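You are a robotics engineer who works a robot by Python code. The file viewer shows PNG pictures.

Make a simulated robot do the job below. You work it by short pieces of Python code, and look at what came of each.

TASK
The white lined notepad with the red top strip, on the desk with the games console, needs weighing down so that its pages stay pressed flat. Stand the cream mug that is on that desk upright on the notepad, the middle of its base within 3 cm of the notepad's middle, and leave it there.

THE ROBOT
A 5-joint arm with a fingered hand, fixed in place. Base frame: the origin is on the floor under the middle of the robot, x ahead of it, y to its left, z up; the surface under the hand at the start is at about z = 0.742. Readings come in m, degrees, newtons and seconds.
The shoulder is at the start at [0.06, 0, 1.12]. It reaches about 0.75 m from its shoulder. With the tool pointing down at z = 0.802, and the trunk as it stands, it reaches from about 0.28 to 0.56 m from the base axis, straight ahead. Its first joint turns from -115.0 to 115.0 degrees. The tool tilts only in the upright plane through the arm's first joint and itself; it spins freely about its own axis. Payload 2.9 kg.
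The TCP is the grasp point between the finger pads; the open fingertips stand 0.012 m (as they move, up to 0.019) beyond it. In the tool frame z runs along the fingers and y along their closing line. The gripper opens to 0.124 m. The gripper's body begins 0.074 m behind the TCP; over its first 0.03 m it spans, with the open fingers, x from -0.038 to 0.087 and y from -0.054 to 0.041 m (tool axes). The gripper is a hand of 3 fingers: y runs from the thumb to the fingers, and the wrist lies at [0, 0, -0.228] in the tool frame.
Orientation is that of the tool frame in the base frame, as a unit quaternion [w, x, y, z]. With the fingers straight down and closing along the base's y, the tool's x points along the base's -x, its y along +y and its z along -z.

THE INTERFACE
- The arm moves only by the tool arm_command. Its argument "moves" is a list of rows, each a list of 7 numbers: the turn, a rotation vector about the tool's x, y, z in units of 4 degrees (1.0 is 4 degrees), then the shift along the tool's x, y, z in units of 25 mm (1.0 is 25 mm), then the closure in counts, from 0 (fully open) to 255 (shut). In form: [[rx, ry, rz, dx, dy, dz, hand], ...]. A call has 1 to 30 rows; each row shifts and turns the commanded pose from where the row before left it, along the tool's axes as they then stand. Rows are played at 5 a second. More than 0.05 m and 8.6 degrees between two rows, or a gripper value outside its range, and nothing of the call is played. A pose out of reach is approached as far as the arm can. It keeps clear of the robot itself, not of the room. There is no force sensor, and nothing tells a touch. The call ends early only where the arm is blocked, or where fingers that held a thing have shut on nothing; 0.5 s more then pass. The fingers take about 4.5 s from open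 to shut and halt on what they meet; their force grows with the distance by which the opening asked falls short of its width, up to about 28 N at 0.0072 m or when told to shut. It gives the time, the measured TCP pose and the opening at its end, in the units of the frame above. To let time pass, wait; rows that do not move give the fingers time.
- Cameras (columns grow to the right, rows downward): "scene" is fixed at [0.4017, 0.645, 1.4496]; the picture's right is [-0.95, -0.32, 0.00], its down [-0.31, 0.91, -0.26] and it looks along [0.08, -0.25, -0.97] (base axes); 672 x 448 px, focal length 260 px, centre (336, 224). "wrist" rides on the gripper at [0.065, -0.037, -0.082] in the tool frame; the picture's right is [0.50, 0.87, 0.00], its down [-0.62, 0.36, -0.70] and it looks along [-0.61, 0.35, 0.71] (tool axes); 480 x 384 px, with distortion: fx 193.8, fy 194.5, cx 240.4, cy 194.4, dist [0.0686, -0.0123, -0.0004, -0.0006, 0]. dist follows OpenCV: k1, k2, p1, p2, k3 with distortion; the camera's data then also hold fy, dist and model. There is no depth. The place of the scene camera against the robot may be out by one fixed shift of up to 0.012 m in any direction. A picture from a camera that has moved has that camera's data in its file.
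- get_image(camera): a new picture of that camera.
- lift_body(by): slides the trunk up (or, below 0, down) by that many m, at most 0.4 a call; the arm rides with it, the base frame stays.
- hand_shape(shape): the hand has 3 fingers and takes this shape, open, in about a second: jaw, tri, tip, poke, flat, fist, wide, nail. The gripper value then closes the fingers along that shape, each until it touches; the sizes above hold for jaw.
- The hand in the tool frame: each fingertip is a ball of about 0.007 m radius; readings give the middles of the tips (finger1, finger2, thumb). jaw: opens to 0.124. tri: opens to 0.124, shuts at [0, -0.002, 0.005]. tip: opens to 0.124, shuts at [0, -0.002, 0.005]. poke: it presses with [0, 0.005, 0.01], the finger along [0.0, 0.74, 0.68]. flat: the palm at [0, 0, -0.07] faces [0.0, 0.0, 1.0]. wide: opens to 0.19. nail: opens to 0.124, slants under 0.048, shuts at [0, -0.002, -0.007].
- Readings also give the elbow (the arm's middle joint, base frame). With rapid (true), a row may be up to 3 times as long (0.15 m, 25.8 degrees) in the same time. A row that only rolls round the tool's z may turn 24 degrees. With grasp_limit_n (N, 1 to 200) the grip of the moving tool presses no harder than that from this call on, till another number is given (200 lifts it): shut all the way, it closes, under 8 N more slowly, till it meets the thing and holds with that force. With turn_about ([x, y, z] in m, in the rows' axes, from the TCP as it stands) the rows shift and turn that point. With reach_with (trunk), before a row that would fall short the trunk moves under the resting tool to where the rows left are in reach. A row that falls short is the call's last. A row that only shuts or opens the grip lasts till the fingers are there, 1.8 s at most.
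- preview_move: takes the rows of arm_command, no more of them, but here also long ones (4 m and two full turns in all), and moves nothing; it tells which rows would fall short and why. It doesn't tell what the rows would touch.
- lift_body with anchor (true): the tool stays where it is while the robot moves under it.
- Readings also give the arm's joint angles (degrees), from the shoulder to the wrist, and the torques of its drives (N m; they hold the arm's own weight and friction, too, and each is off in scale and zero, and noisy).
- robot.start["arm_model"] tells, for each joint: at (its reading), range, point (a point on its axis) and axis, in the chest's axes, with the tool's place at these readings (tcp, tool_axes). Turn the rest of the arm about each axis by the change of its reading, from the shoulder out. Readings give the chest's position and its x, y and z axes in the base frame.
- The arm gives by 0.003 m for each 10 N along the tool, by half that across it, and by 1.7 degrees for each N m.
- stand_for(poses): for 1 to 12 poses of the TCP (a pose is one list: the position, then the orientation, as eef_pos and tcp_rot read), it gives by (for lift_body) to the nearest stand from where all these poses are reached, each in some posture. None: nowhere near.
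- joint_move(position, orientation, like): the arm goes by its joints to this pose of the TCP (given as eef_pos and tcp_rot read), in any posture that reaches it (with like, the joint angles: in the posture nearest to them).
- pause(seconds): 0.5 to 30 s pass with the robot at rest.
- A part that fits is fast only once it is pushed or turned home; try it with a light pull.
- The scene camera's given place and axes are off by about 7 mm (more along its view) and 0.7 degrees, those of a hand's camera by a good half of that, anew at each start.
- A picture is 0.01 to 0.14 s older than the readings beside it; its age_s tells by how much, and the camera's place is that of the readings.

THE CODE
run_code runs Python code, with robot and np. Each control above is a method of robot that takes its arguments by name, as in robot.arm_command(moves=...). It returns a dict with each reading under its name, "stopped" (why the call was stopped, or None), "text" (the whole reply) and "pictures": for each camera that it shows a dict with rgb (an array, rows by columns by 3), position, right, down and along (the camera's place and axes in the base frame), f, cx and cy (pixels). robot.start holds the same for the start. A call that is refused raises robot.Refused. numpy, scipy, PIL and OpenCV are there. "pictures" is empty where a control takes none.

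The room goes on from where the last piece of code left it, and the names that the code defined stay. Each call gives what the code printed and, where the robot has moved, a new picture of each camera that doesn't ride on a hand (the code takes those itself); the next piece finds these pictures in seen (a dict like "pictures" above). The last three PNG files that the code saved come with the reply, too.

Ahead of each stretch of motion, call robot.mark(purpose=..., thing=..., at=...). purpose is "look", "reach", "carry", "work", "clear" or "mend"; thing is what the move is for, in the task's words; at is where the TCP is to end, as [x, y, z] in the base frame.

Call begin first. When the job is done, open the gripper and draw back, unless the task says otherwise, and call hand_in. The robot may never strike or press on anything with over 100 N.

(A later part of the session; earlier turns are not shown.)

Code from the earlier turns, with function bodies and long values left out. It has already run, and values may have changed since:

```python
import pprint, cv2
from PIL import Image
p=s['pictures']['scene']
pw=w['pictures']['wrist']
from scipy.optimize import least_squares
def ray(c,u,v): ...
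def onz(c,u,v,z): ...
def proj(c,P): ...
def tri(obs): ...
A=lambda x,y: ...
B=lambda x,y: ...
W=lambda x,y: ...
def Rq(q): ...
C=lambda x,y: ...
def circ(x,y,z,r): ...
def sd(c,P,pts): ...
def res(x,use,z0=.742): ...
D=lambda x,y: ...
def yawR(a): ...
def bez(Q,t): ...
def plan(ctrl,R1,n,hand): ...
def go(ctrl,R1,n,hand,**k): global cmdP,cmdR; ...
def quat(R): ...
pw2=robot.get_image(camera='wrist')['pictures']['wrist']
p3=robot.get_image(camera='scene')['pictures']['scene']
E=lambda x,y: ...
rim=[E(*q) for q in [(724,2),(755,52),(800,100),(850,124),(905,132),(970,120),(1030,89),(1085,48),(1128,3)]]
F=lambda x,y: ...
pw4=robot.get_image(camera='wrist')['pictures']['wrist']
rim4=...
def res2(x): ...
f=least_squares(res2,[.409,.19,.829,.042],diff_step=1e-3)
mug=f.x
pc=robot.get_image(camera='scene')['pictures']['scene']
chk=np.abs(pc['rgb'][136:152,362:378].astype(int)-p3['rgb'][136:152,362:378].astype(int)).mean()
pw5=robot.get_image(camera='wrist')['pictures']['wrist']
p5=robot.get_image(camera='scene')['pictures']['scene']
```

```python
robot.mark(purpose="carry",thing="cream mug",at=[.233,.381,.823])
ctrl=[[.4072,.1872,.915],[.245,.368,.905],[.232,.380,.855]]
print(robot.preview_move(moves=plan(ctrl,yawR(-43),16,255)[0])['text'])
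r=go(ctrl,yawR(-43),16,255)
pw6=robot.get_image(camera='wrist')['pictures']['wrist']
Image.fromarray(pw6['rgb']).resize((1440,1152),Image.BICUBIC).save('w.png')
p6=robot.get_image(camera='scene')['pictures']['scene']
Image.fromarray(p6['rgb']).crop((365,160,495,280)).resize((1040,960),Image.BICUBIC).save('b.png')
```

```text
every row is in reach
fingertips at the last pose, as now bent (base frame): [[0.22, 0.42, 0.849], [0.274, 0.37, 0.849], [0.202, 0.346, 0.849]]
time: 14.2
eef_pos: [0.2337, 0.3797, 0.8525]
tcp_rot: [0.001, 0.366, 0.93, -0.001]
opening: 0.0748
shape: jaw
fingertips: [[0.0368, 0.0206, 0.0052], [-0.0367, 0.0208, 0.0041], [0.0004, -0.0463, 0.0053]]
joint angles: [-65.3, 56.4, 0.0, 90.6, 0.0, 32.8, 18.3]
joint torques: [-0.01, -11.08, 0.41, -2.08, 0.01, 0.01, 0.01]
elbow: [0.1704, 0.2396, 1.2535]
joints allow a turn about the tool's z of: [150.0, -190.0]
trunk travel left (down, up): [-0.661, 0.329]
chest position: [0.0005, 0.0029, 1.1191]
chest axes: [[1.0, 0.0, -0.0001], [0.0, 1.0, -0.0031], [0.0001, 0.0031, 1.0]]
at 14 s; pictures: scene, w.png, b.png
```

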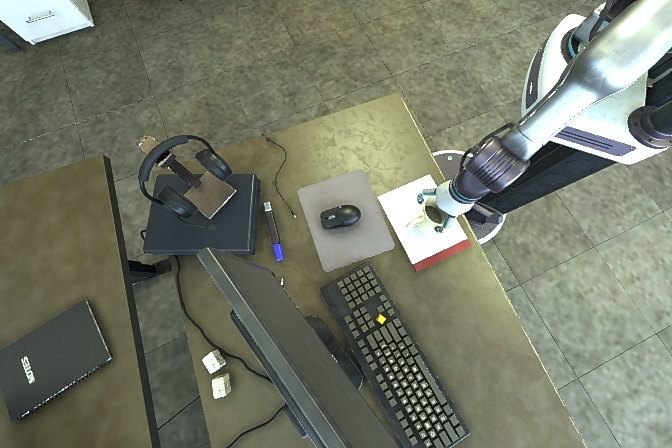

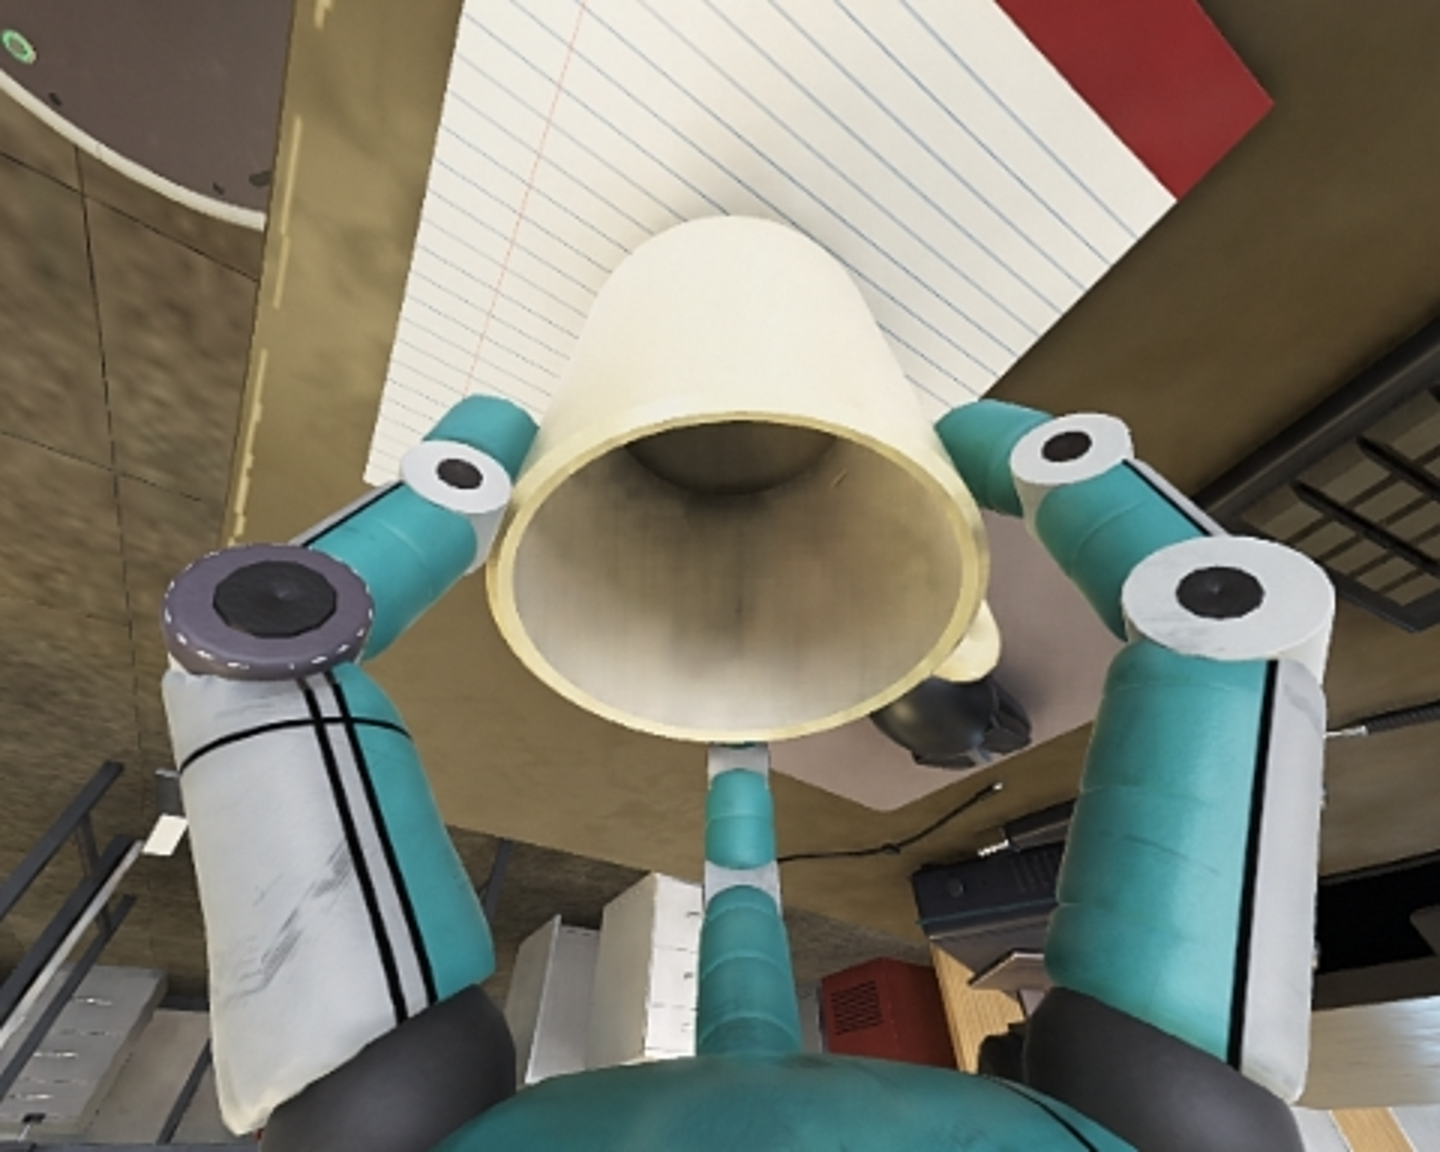

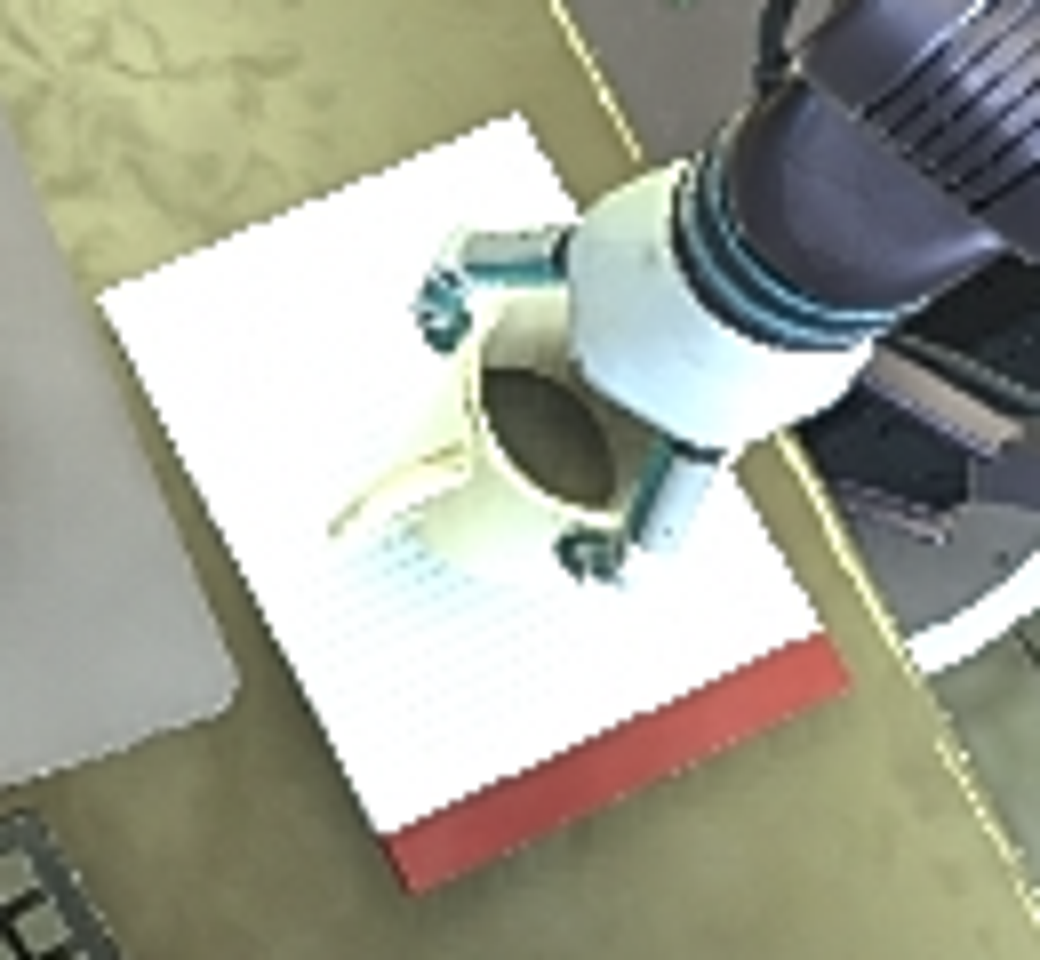

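```python
print('pad corner',tri([(pw,*W(473,69)),(pw6,*E(363,477))]))
print('cable end',tri([(pw,*W(524,443)),(pw6,*E(998,787))]))
print('earbud',tri([(pw,*W(349,465)),(pw2,*E(1068,661)),(pw4,*E(984,767)),(pw5,*E(1014,838))]))
print('edge mark',tri([(pw,*W(64,96)),(pw2,*E(187,52)),(pw5,*E(169,505))]))
for z in(.742,.747,.752):
    a=onz(pw6,*E(363,477),z);b=onz(pw6,*E(1274,101),z);print(z,a,b,(a+b)/2,np.linalg.norm(a-b))
def ortho(c,z,x0,x1,y0,y1,st=.0005):
    X,Y=np.meshgrid(np.arange(x0,x1,st),np.arange(y0,y1,st))
    uv=proj(c,np.c_[X.ravel(),Y.ravel(),np.full(X.size,z)]).astype(np.float32)
    return cv2.remap(c['rgb'],uv[:,0].reshape(X.shape),uv[:,1].reshape(X.shape),cv2.INTER_CUBIC)
# red strip's inner edge seen from both sides
for z in np.arange(.738,.758,.002):
    a=onz(pw,*W(829,2),z);b=onz(pw,*W(774,205),z);c_=onz(pw6,*E(1178,200),z);d_=onz(pw6,*E(996,1),z)
    n=np.cross(b-a,[0,0,1]);n/=np.linalg.norm(n);print(round(z,3),round((c_-a)@n,4),round((d_-a)@n,4))
Image.fromarray(np.concatenate([ortho(c,.747,.08,.42,.2,.56) for c in (pw,pw6)],1)).save('a.png')
Image.fromarray(pw['rgb']).crop((225,15,285,155)).resize((480,1120),Image.BICUBIC).save('b.png')
```

```text
pad corner (array([0.2529, 0.2358, 0.7504]), [np.float64(0.0014737782918095653), np.float64(0.0014737782918096463)])
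cable end (array([0.5627, 0.4892, 0.7491]), [np.float64(0.0008397259025401765), np.float64(0.0008397259025401848)])
earbud (array([0.7428, 0.296 , 0.7442]), [np.float64(0.0012068289634776638), np.float64(0.0012736791671451946), np.float64(0.0007427991172560185), np.float64(0.0012143861182808539)])
edge mark (array([0.4103, 0.0049, 0.7424]), [np.float64(0.0013389429274805122), np.float64(9.382649757457692e-05), np.float64(0.0012865753005642535)])
0.742 [0.2586 0.2291 0.742 ] [0.2136 0.5231 0.742 ] [0.2361 0.3761 0.742 ] 0.2974312327202445
0.747 [0.2561 0.2334 0.747 ] [0.2122 0.5198 0.747 ] [0.2341 0.3766 0.747 ] 0.2897654792996196
0.752 [0.2535 0.2376 0.752 ] [0.2108 0.5165 0.752 ] [0.2322 0.3771 0.752 ] 0.28209972587899473
0.738 0.0068 0.0073
0.74 0.0059 0.0065
0.742 0.0051 0.0056
0.744 0.0042 0.0047
0.746 0.0034 0.0039
0.748 0.0025 0.003
0.75 0.0016 0.0022
0.752 0.0008 0.0013
0.754 -0.0001 0.0005
0.756 -0.0009 -0.0004
0.758 -0.0018 -0.0013
at 14 s; pictures: a.png, b.png
```

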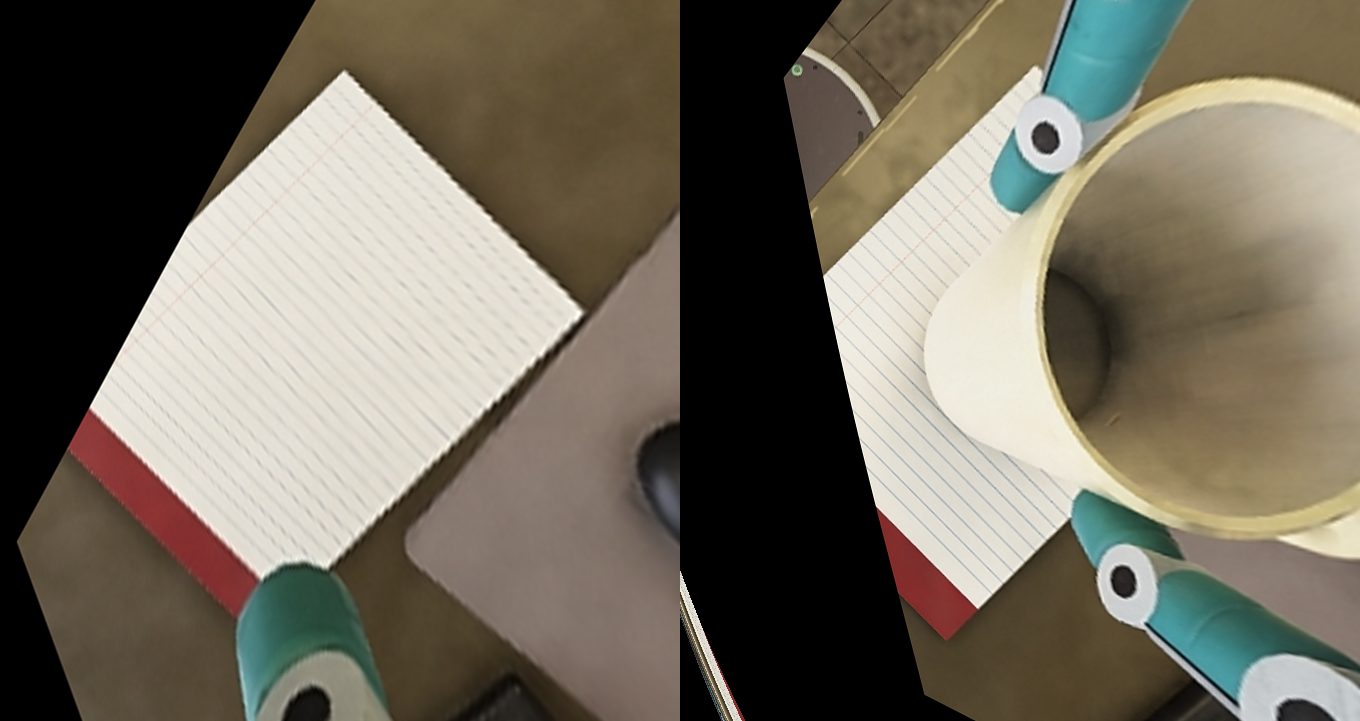

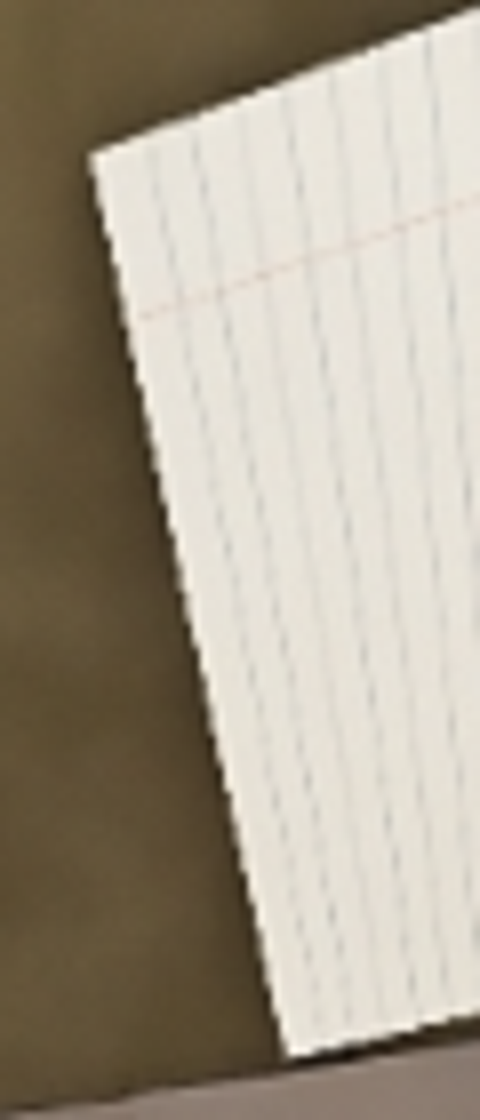

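```python
robot.mark(purpose="carry",thing="cream mug",at=[.232,.378,.827])
r=go([[.231,.378,.8275]],yawR(-43),6,255)
pw7=robot.get_image(camera='wrist')['pictures']['wrist']
Image.fromarray(pw7['rgb']).resize((1440,1152),Image.BICUBIC).save('w.png')
```

```text
time: 16.0
eef_pos: [0.2333, 0.3776, 0.8272]
tcp_rot: [0.001, 0.366, 0.93, -0.001]
opening: 0.0749
shape: jaw
fingertips: [[0.0368, 0.0206, 0.0052], [-0.0367, 0.0208, 0.0041], [0.0004, -0.0463, 0.0053]]
joint angles: [-65.3, 60.3, 0.0, 90.0, 0.0, 29.5, 18.3]
joint torques: [0.39, -11.17, 0.29, -2.21, 0.0, 0.05, 0.03]
elbow: [0.1719, 0.2467, 1.2388]
joints allow a turn about the tool's z of: [150.0, -190.0]
trunk travel left (down, up): [-0.661, 0.329]
chest position: [0.0005, 0.0029, 1.1192]
chest axes: [[1.0, 0.0, -0.0001], [0.0, 1.0, -0.0031], [0.0001, 0.0031, 1.0]]
at 16 s; pictures: scene, w.png
```

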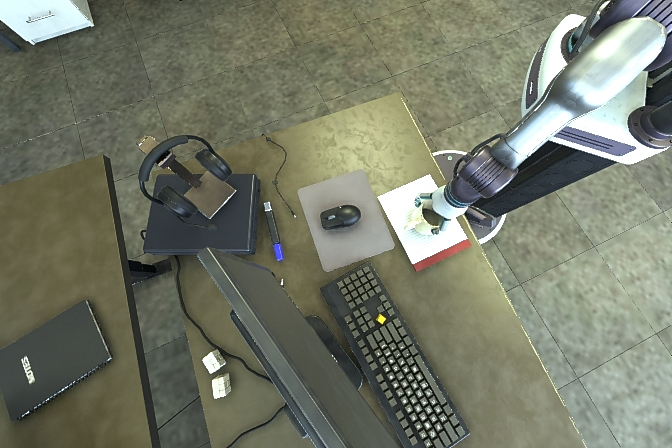

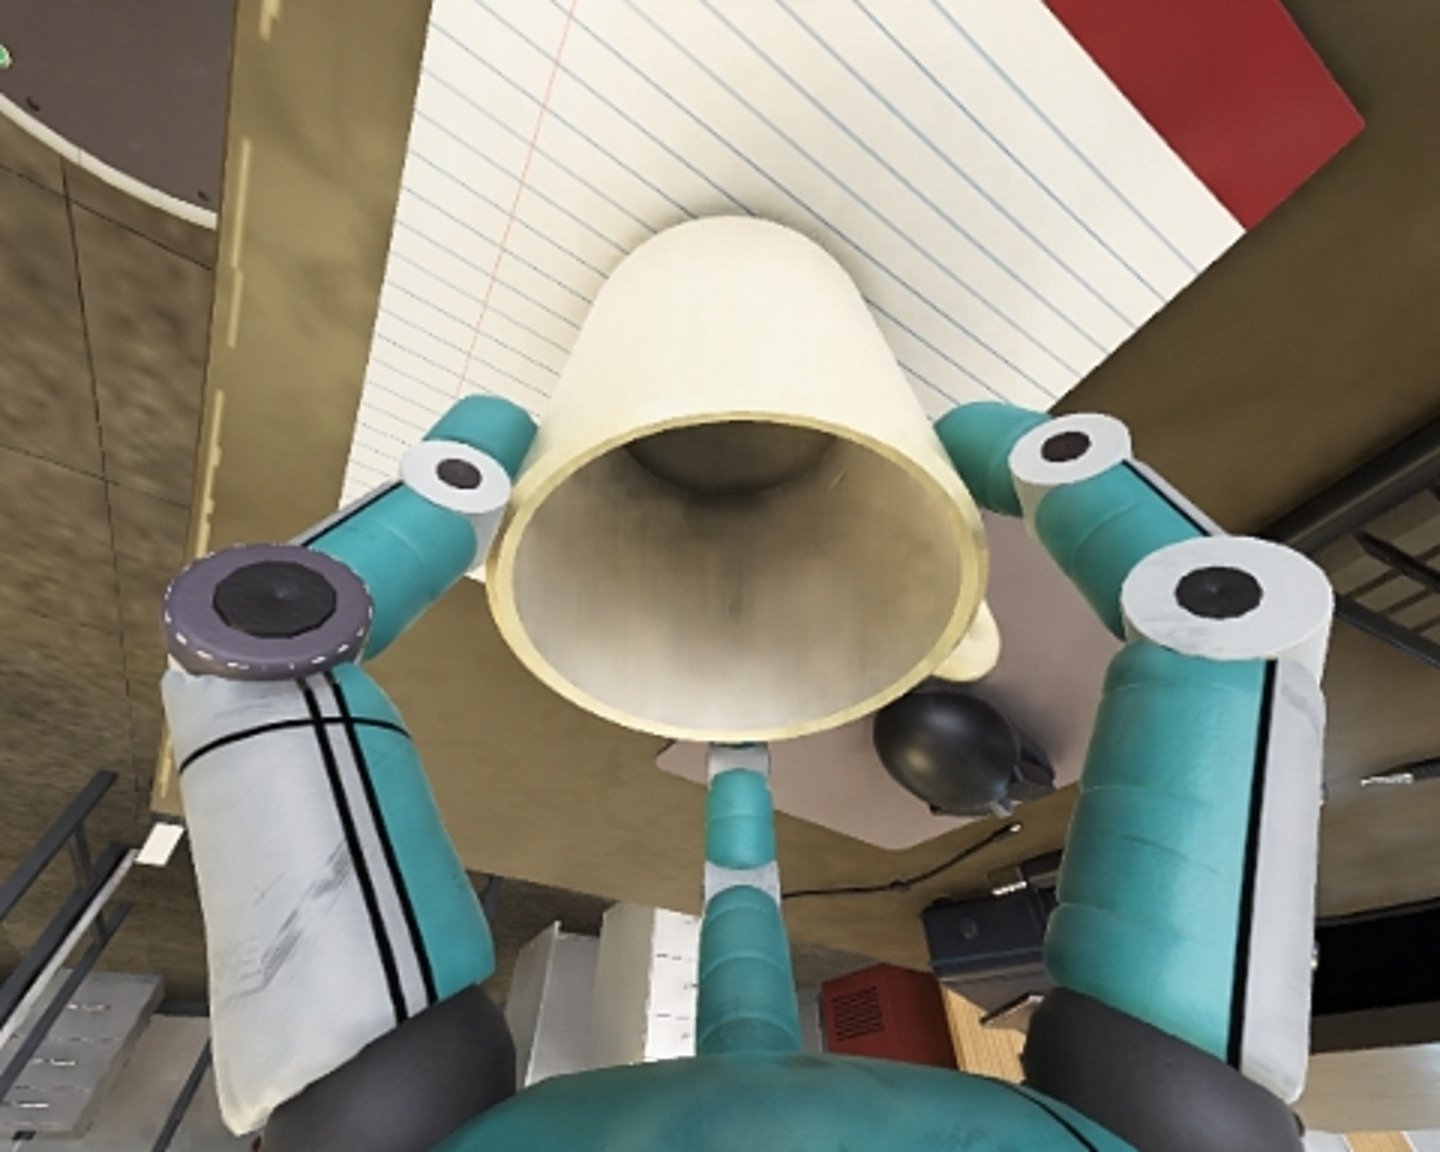

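```python
print(tri([(pw6,*E(1274,101)),(pw7,*E(1365,125))]),tri([(pw6,*E(1178,200)),(pw7,*E(1248,231))]))
r=go([[.231,.378,.8245]],yawR(-43),2,255)
pw8=robot.get_image(camera='wrist')['pictures']['wrist']
Image.fromarray(pw8['rgb']).resize((1440,1152),Image.BICUBIC).save('w.png')
```

```text
(array([0.2145, 0.5253, 0.7387]), [np.float64(2.2272389661843448e-05), np.float64(2.2272389661956076e-05)]) (array([0.2321, 0.5107, 0.7364]), [np.float64(0.0002641363990743586), np.float64(0.00026413639907434865)])
time: 16.9
eef_pos: [0.2329, 0.3777, 0.8223]
tcp_rot: [0.001, 0.366, 0.93, -0.001]
opening: 0.0749
shape: jaw
fingertips: [[0.0368, 0.0206, 0.0052], [-0.0367, 0.0208, 0.0041], [0.0004, -0.0463, 0.0053]]
joint angles: [-65.3, 60.9, 0.0, 89.9, 0.0, 29.1, 18.3]
joint torques: [0.08, -11.32, 0.14, -1.88, -0.01, -0.06, 0.03]
elbow: [0.1733, 0.2477, 1.2349]
joints allow a turn about the tool's z of: [150.0, -190.0]
trunk travel left (down, up): [-0.661, 0.329]
chest position: [0.0005, 0.0028, 1.1192]
chest axes: [[1.0, 0.0, -0.0001], [0.0, 1.0, -0.0031], [0.0001, 0.0031, 1.0]]
at 17 s; pictures: scene, w.png
```

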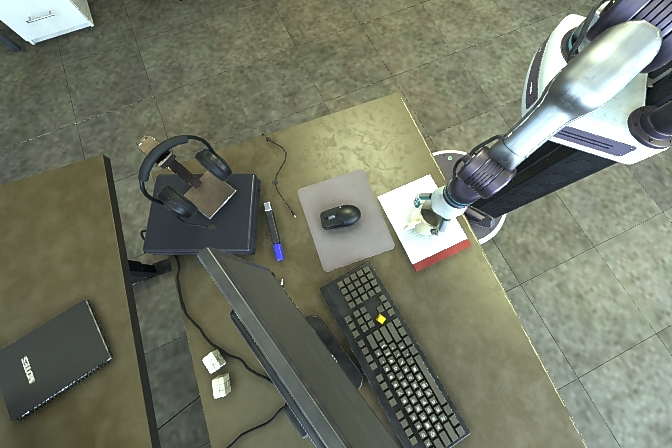

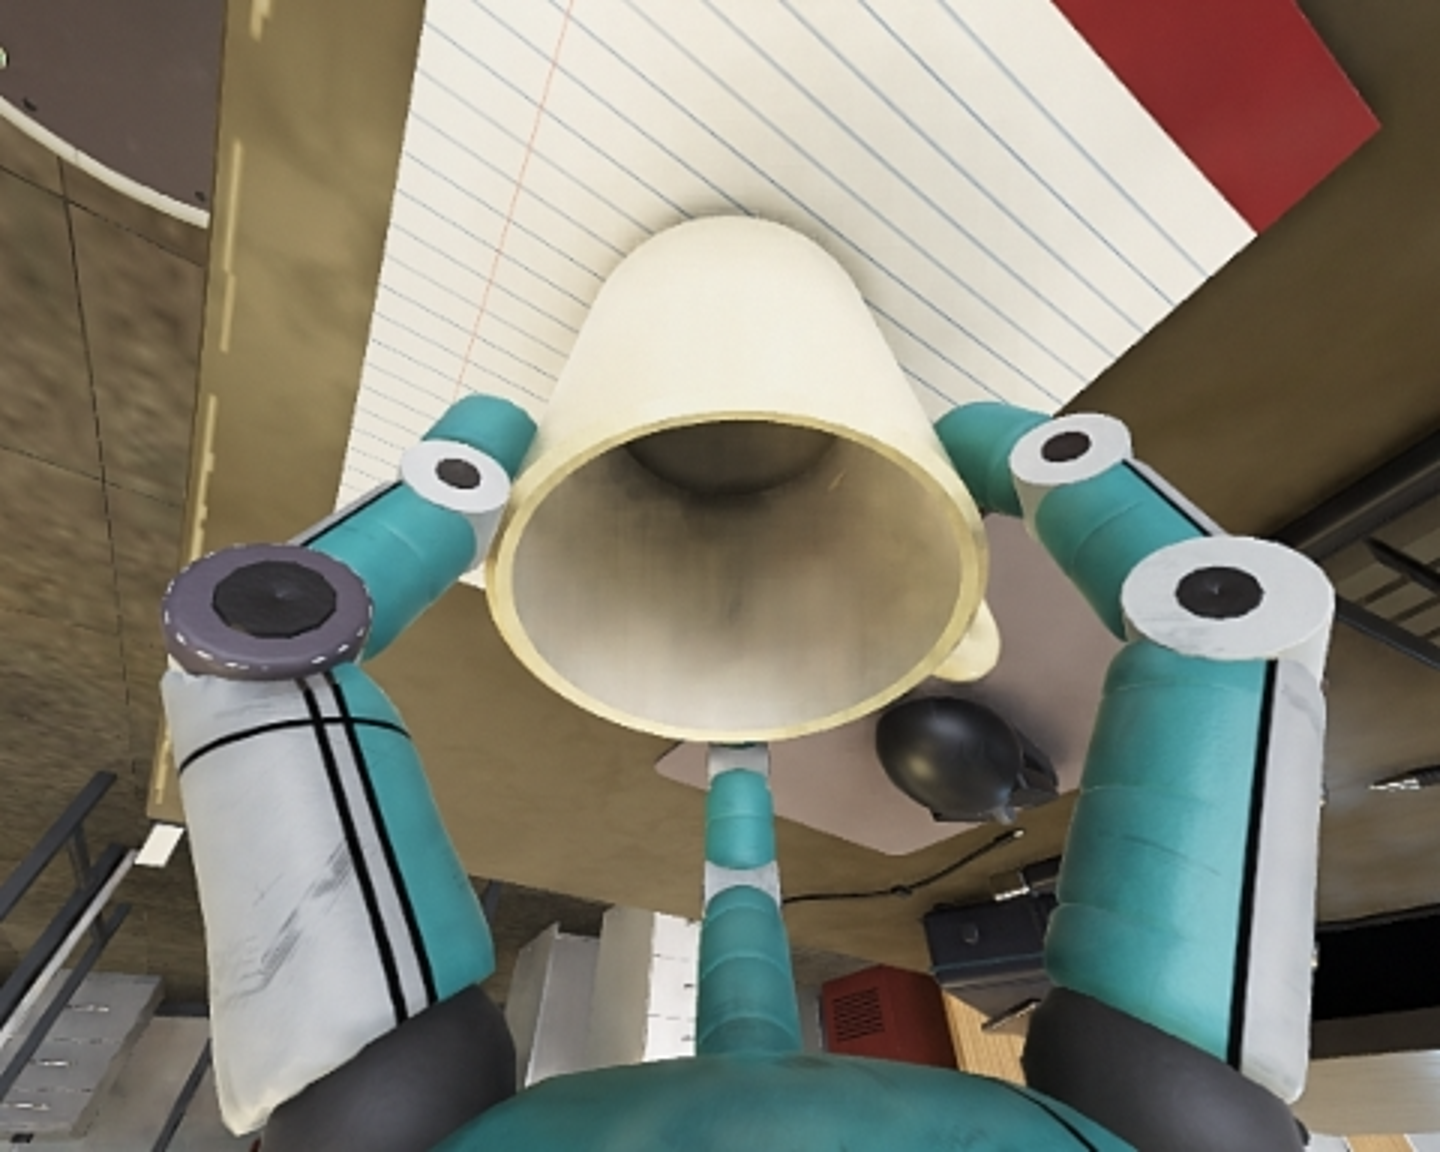

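```python
r=go([[.231,.378,.8212]],yawR(-43),2,255)
pw9=robot.get_image(camera='wrist')['pictures']['wrist']
Image.fromarray(pw9['rgb']).resize((1440,1152),Image.BICUBIC).save('w.png')
```

```text
time: 17.9
eef_pos: [0.2324, 0.3783, 0.822]
tcp_rot: [0.001, 0.366, 0.93, -0.001]
opening: 0.0747
shape: jaw
fingertips: [[0.0368, 0.0206, 0.0052], [-0.0367, 0.0208, 0.0041], [0.0004, -0.0463, 0.0053]]
joint angles: [-65.3, 61.2, 0.0, 89.3, 0.0, 29.3, 18.3]
joint torques: [-0.36, -9.33, 0.44, -2.03, -0.02, -0.28, 0.06]
elbow: [0.1743, 0.2491, 1.2336]
joints allow a turn about the tool's z of: [150.0, -190.0]
trunk travel left (down, up): [-0.661, 0.329]
chest position: [-0.0002, 0.002, 1.1202]
chest axes: [[1.0, -0.0001, 0.0002], [0.0001, 1.0, -0.0023], [-0.0002, 0.0023, 1.0]]
at 18 s; pictures: scene, w.png
```

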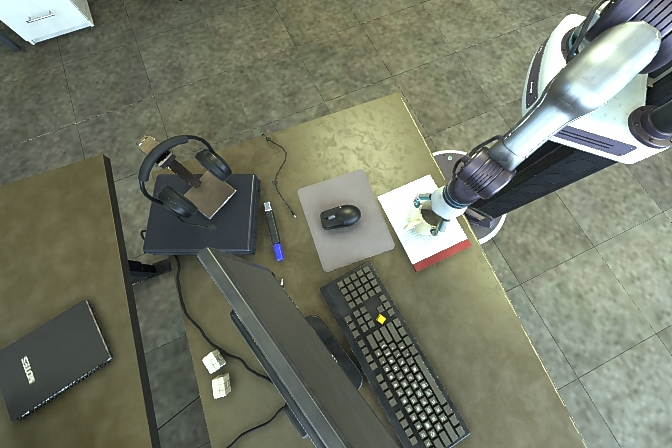

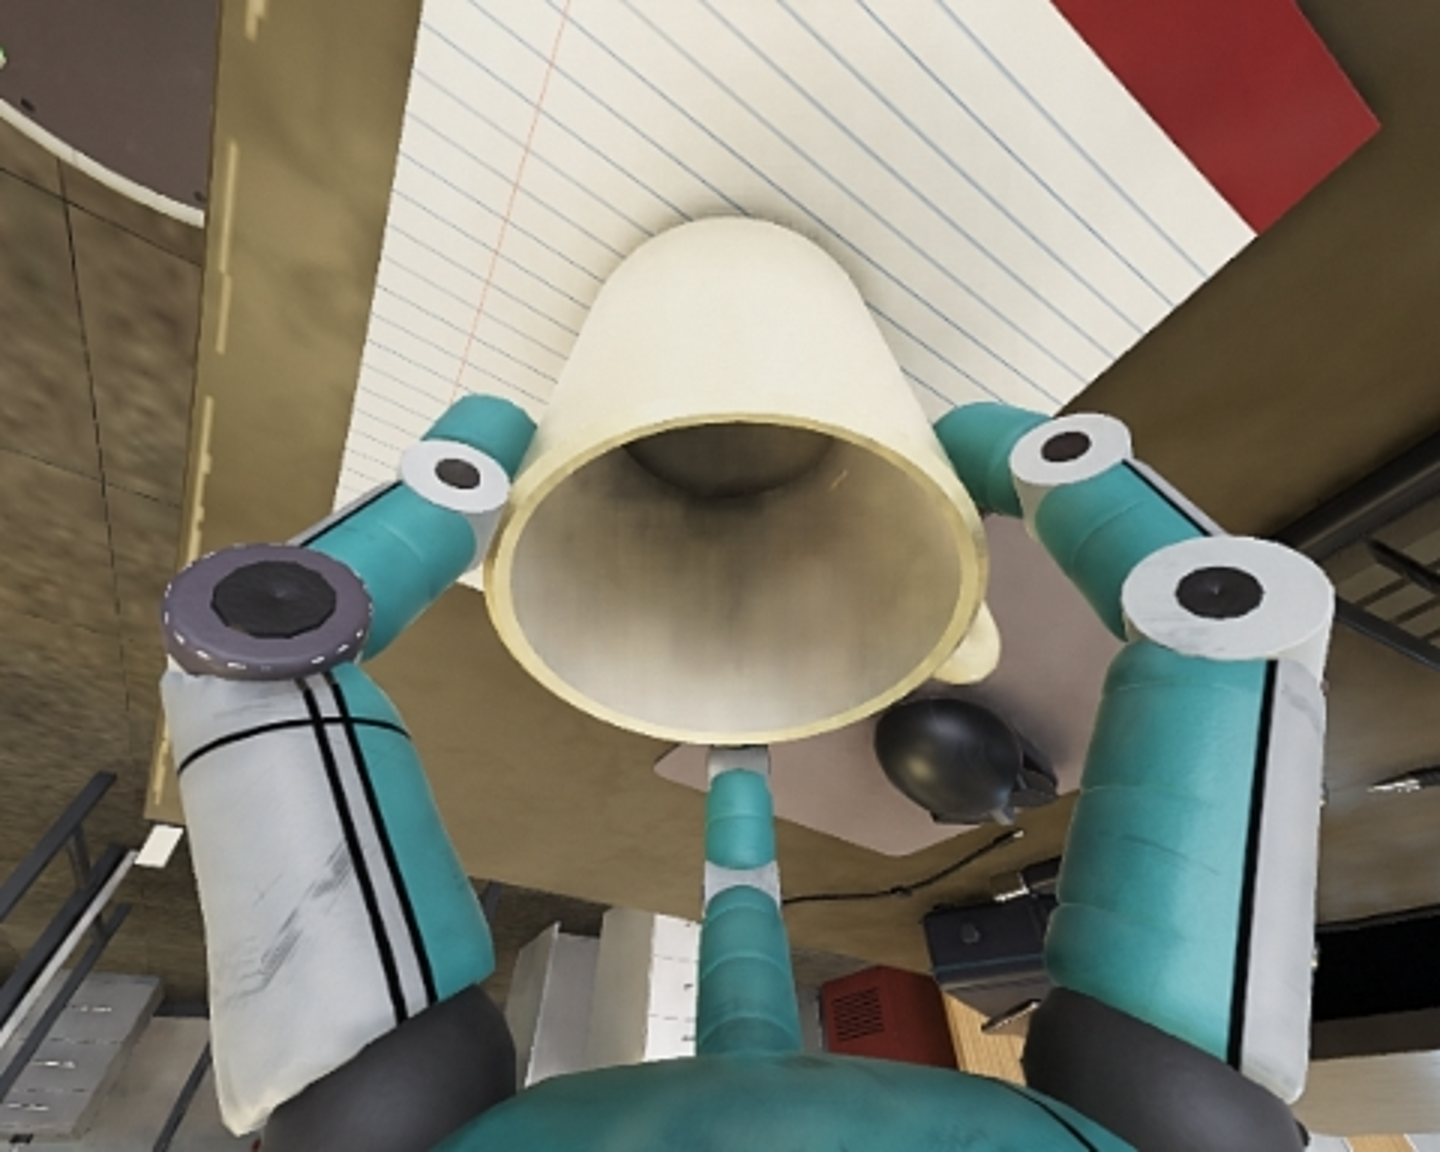

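```python
robot.mark(purpose="clear",thing="cream mug",at=[.231,.378,.97])
r=robot.arm_command(moves=[[0,0,0,0,0,0,0]]);print(r['opening'])
if r['opening']>.108:
    r=go([[.231,.378,.97]],yawR(-43),8,0)
pwA=robot.get_image(camera='wrist')['pictures']['wrist']
Image.fromarray(pwA['rgb']).resize((1440,1152),Image.BICUBIC).save('w.png')
pA=robot.get_image(camera='scene')['pictures']['scene']
Image.fromarray(pA['rgb']).crop((365,160,495,280)).resize((1040,960),Image.BICUBIC).save('b.png')
d=np.abs(pA['rgb'].astype(int)-p['rgb'].astype(int)).max(2)
Image.fromarray(np.clip(d*3,0,255).astype(np.uint8)).save('a.png')
```

```text
0.1229
time: 21.3
eef_pos: [0.2322, 0.3774, 0.9713]
tcp_rot: [0.001, 0.366, 0.93, -0.001]
opening: 0.1239
shape: jaw
fingertips: [[0.0599, 0.0358, 0.005], [-0.0593, 0.0339, 0.0045], [-0.0003, -0.0692, 0.0045]]
joint angles: [-65.4, 41.0, 0.0, 89.0, 0.0, 49.8, 18.3]
joint torques: [0.17, -8.79, 0.11, -2.49, -0.02, 0.06, 0.02]
elbow: [0.1533, 0.1995, 1.3186]
joints allow a turn about the tool's z of: [150.0, -190.0]
trunk travel left (down, up): [-0.661, 0.329]
chest position: [0.0001, 0.0031, 1.1198]
chest axes: [[1.0, 0.0, 0.0001], [0.0, 1.0, -0.0027], [-0.0001, 0.0027, 1.0]]
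at 21 s; pictures: scene, w.png, b.png, a.png
```

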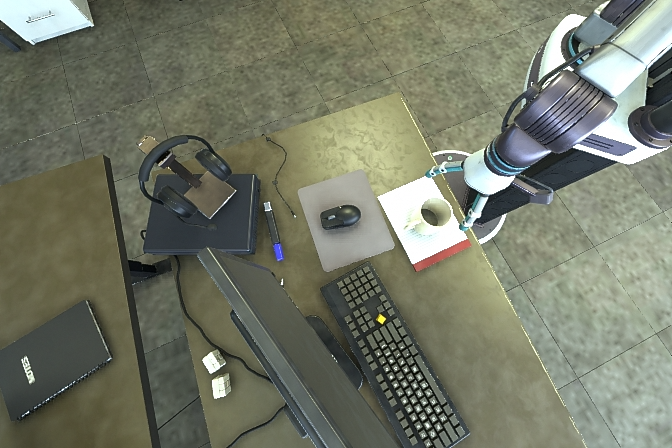

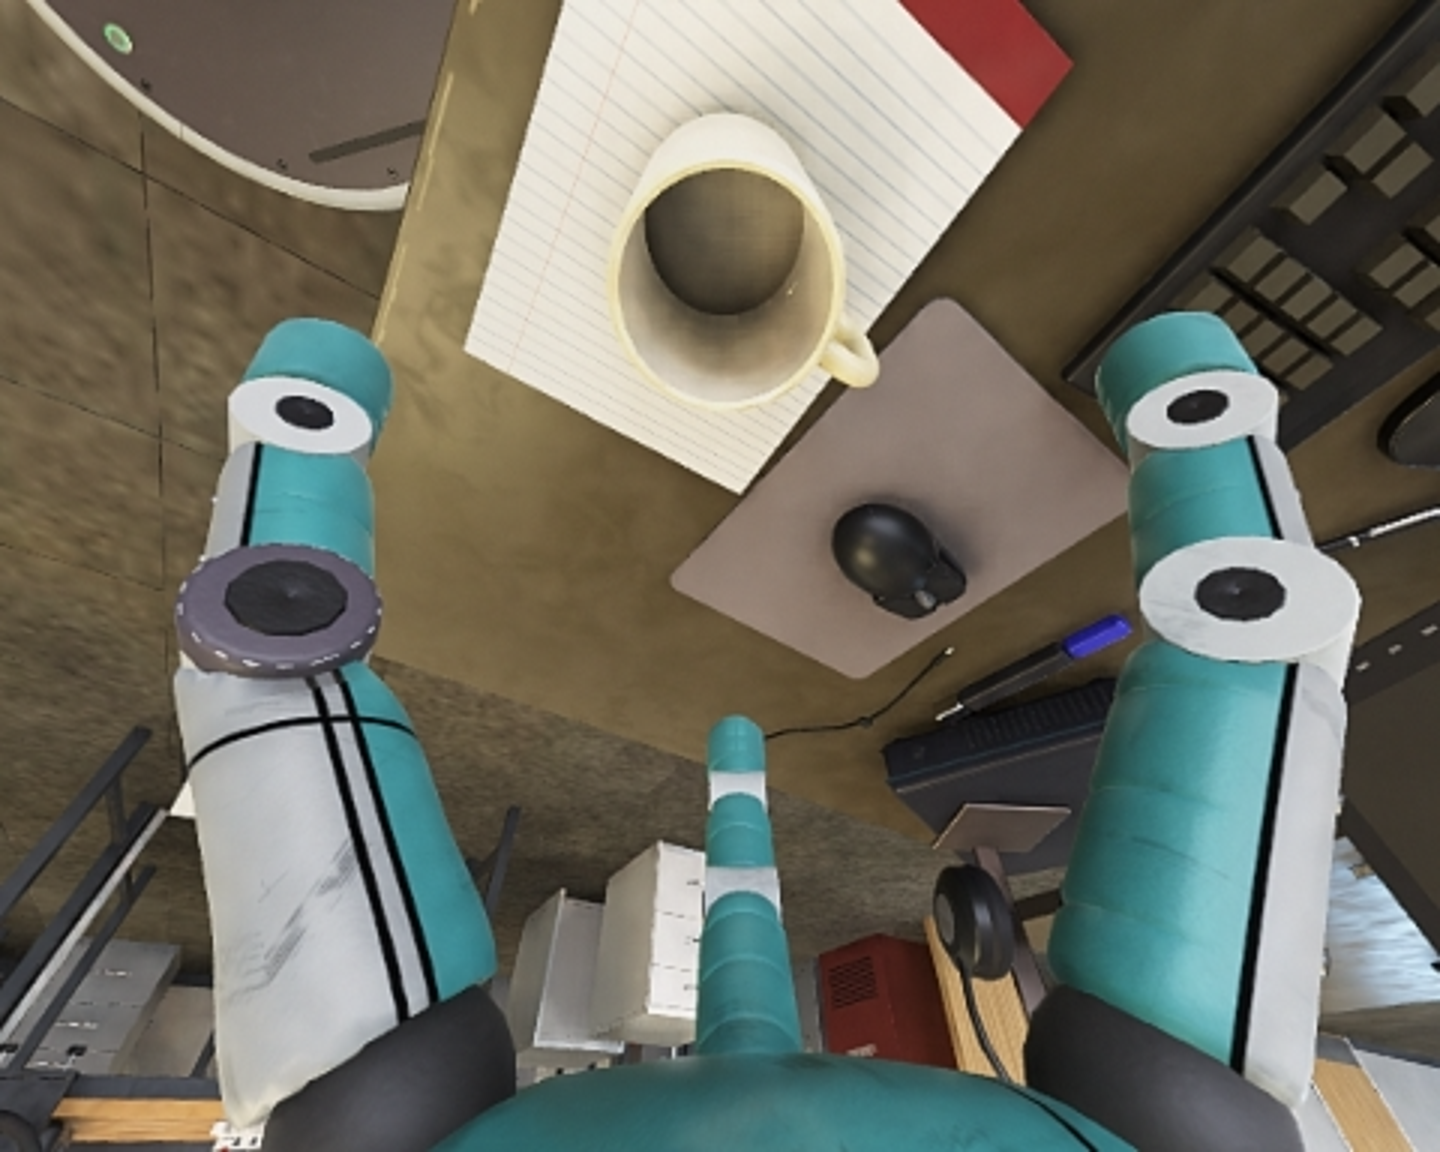

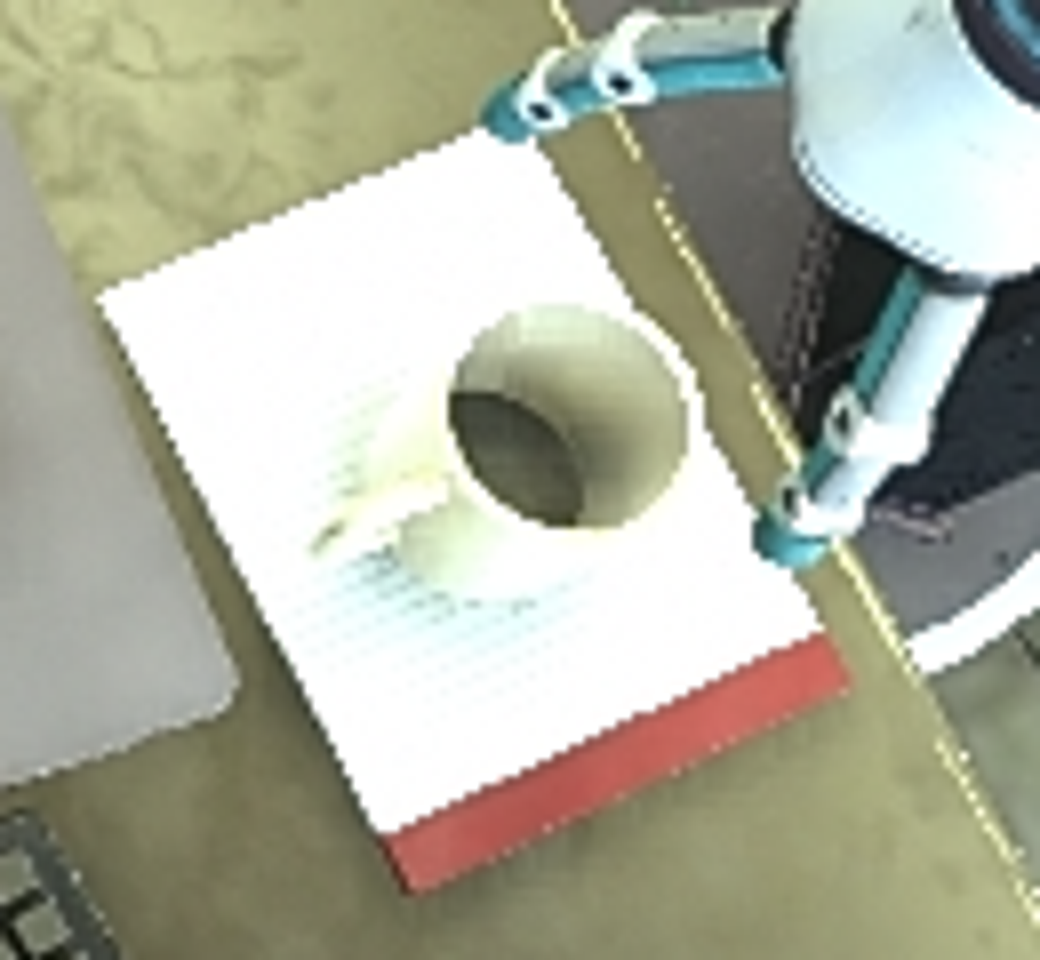

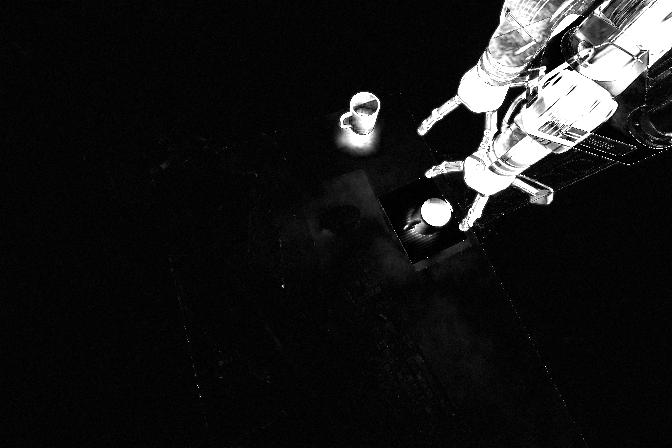

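```python
c=(onz(pwA,*E(465,350),.747)+onz(pwA,*E(1074,63),.747))/2
Q=np.array([onz(pwA,*E(*q),.835)[:2] for q in [(610,285),(640,370),(728,410),(810,374),(846,280),(815,192),(728,150),(640,195)]])
f=least_squares(lambda x:np.linalg.norm(Q-x[:2],axis=1)-x[2],[.23,.38,.04]);print(c,f.x,np.linalg.norm(c[:2]-f.x[:2]))
```

```text
[0.234  0.3759 0.747 ] [0.2324 0.3786 0.041 ] 0.0031096725326293976
at 21 s; pictures: none, as the robot has not moved
```

Request:
hand_in()

```text
Handed in.
```

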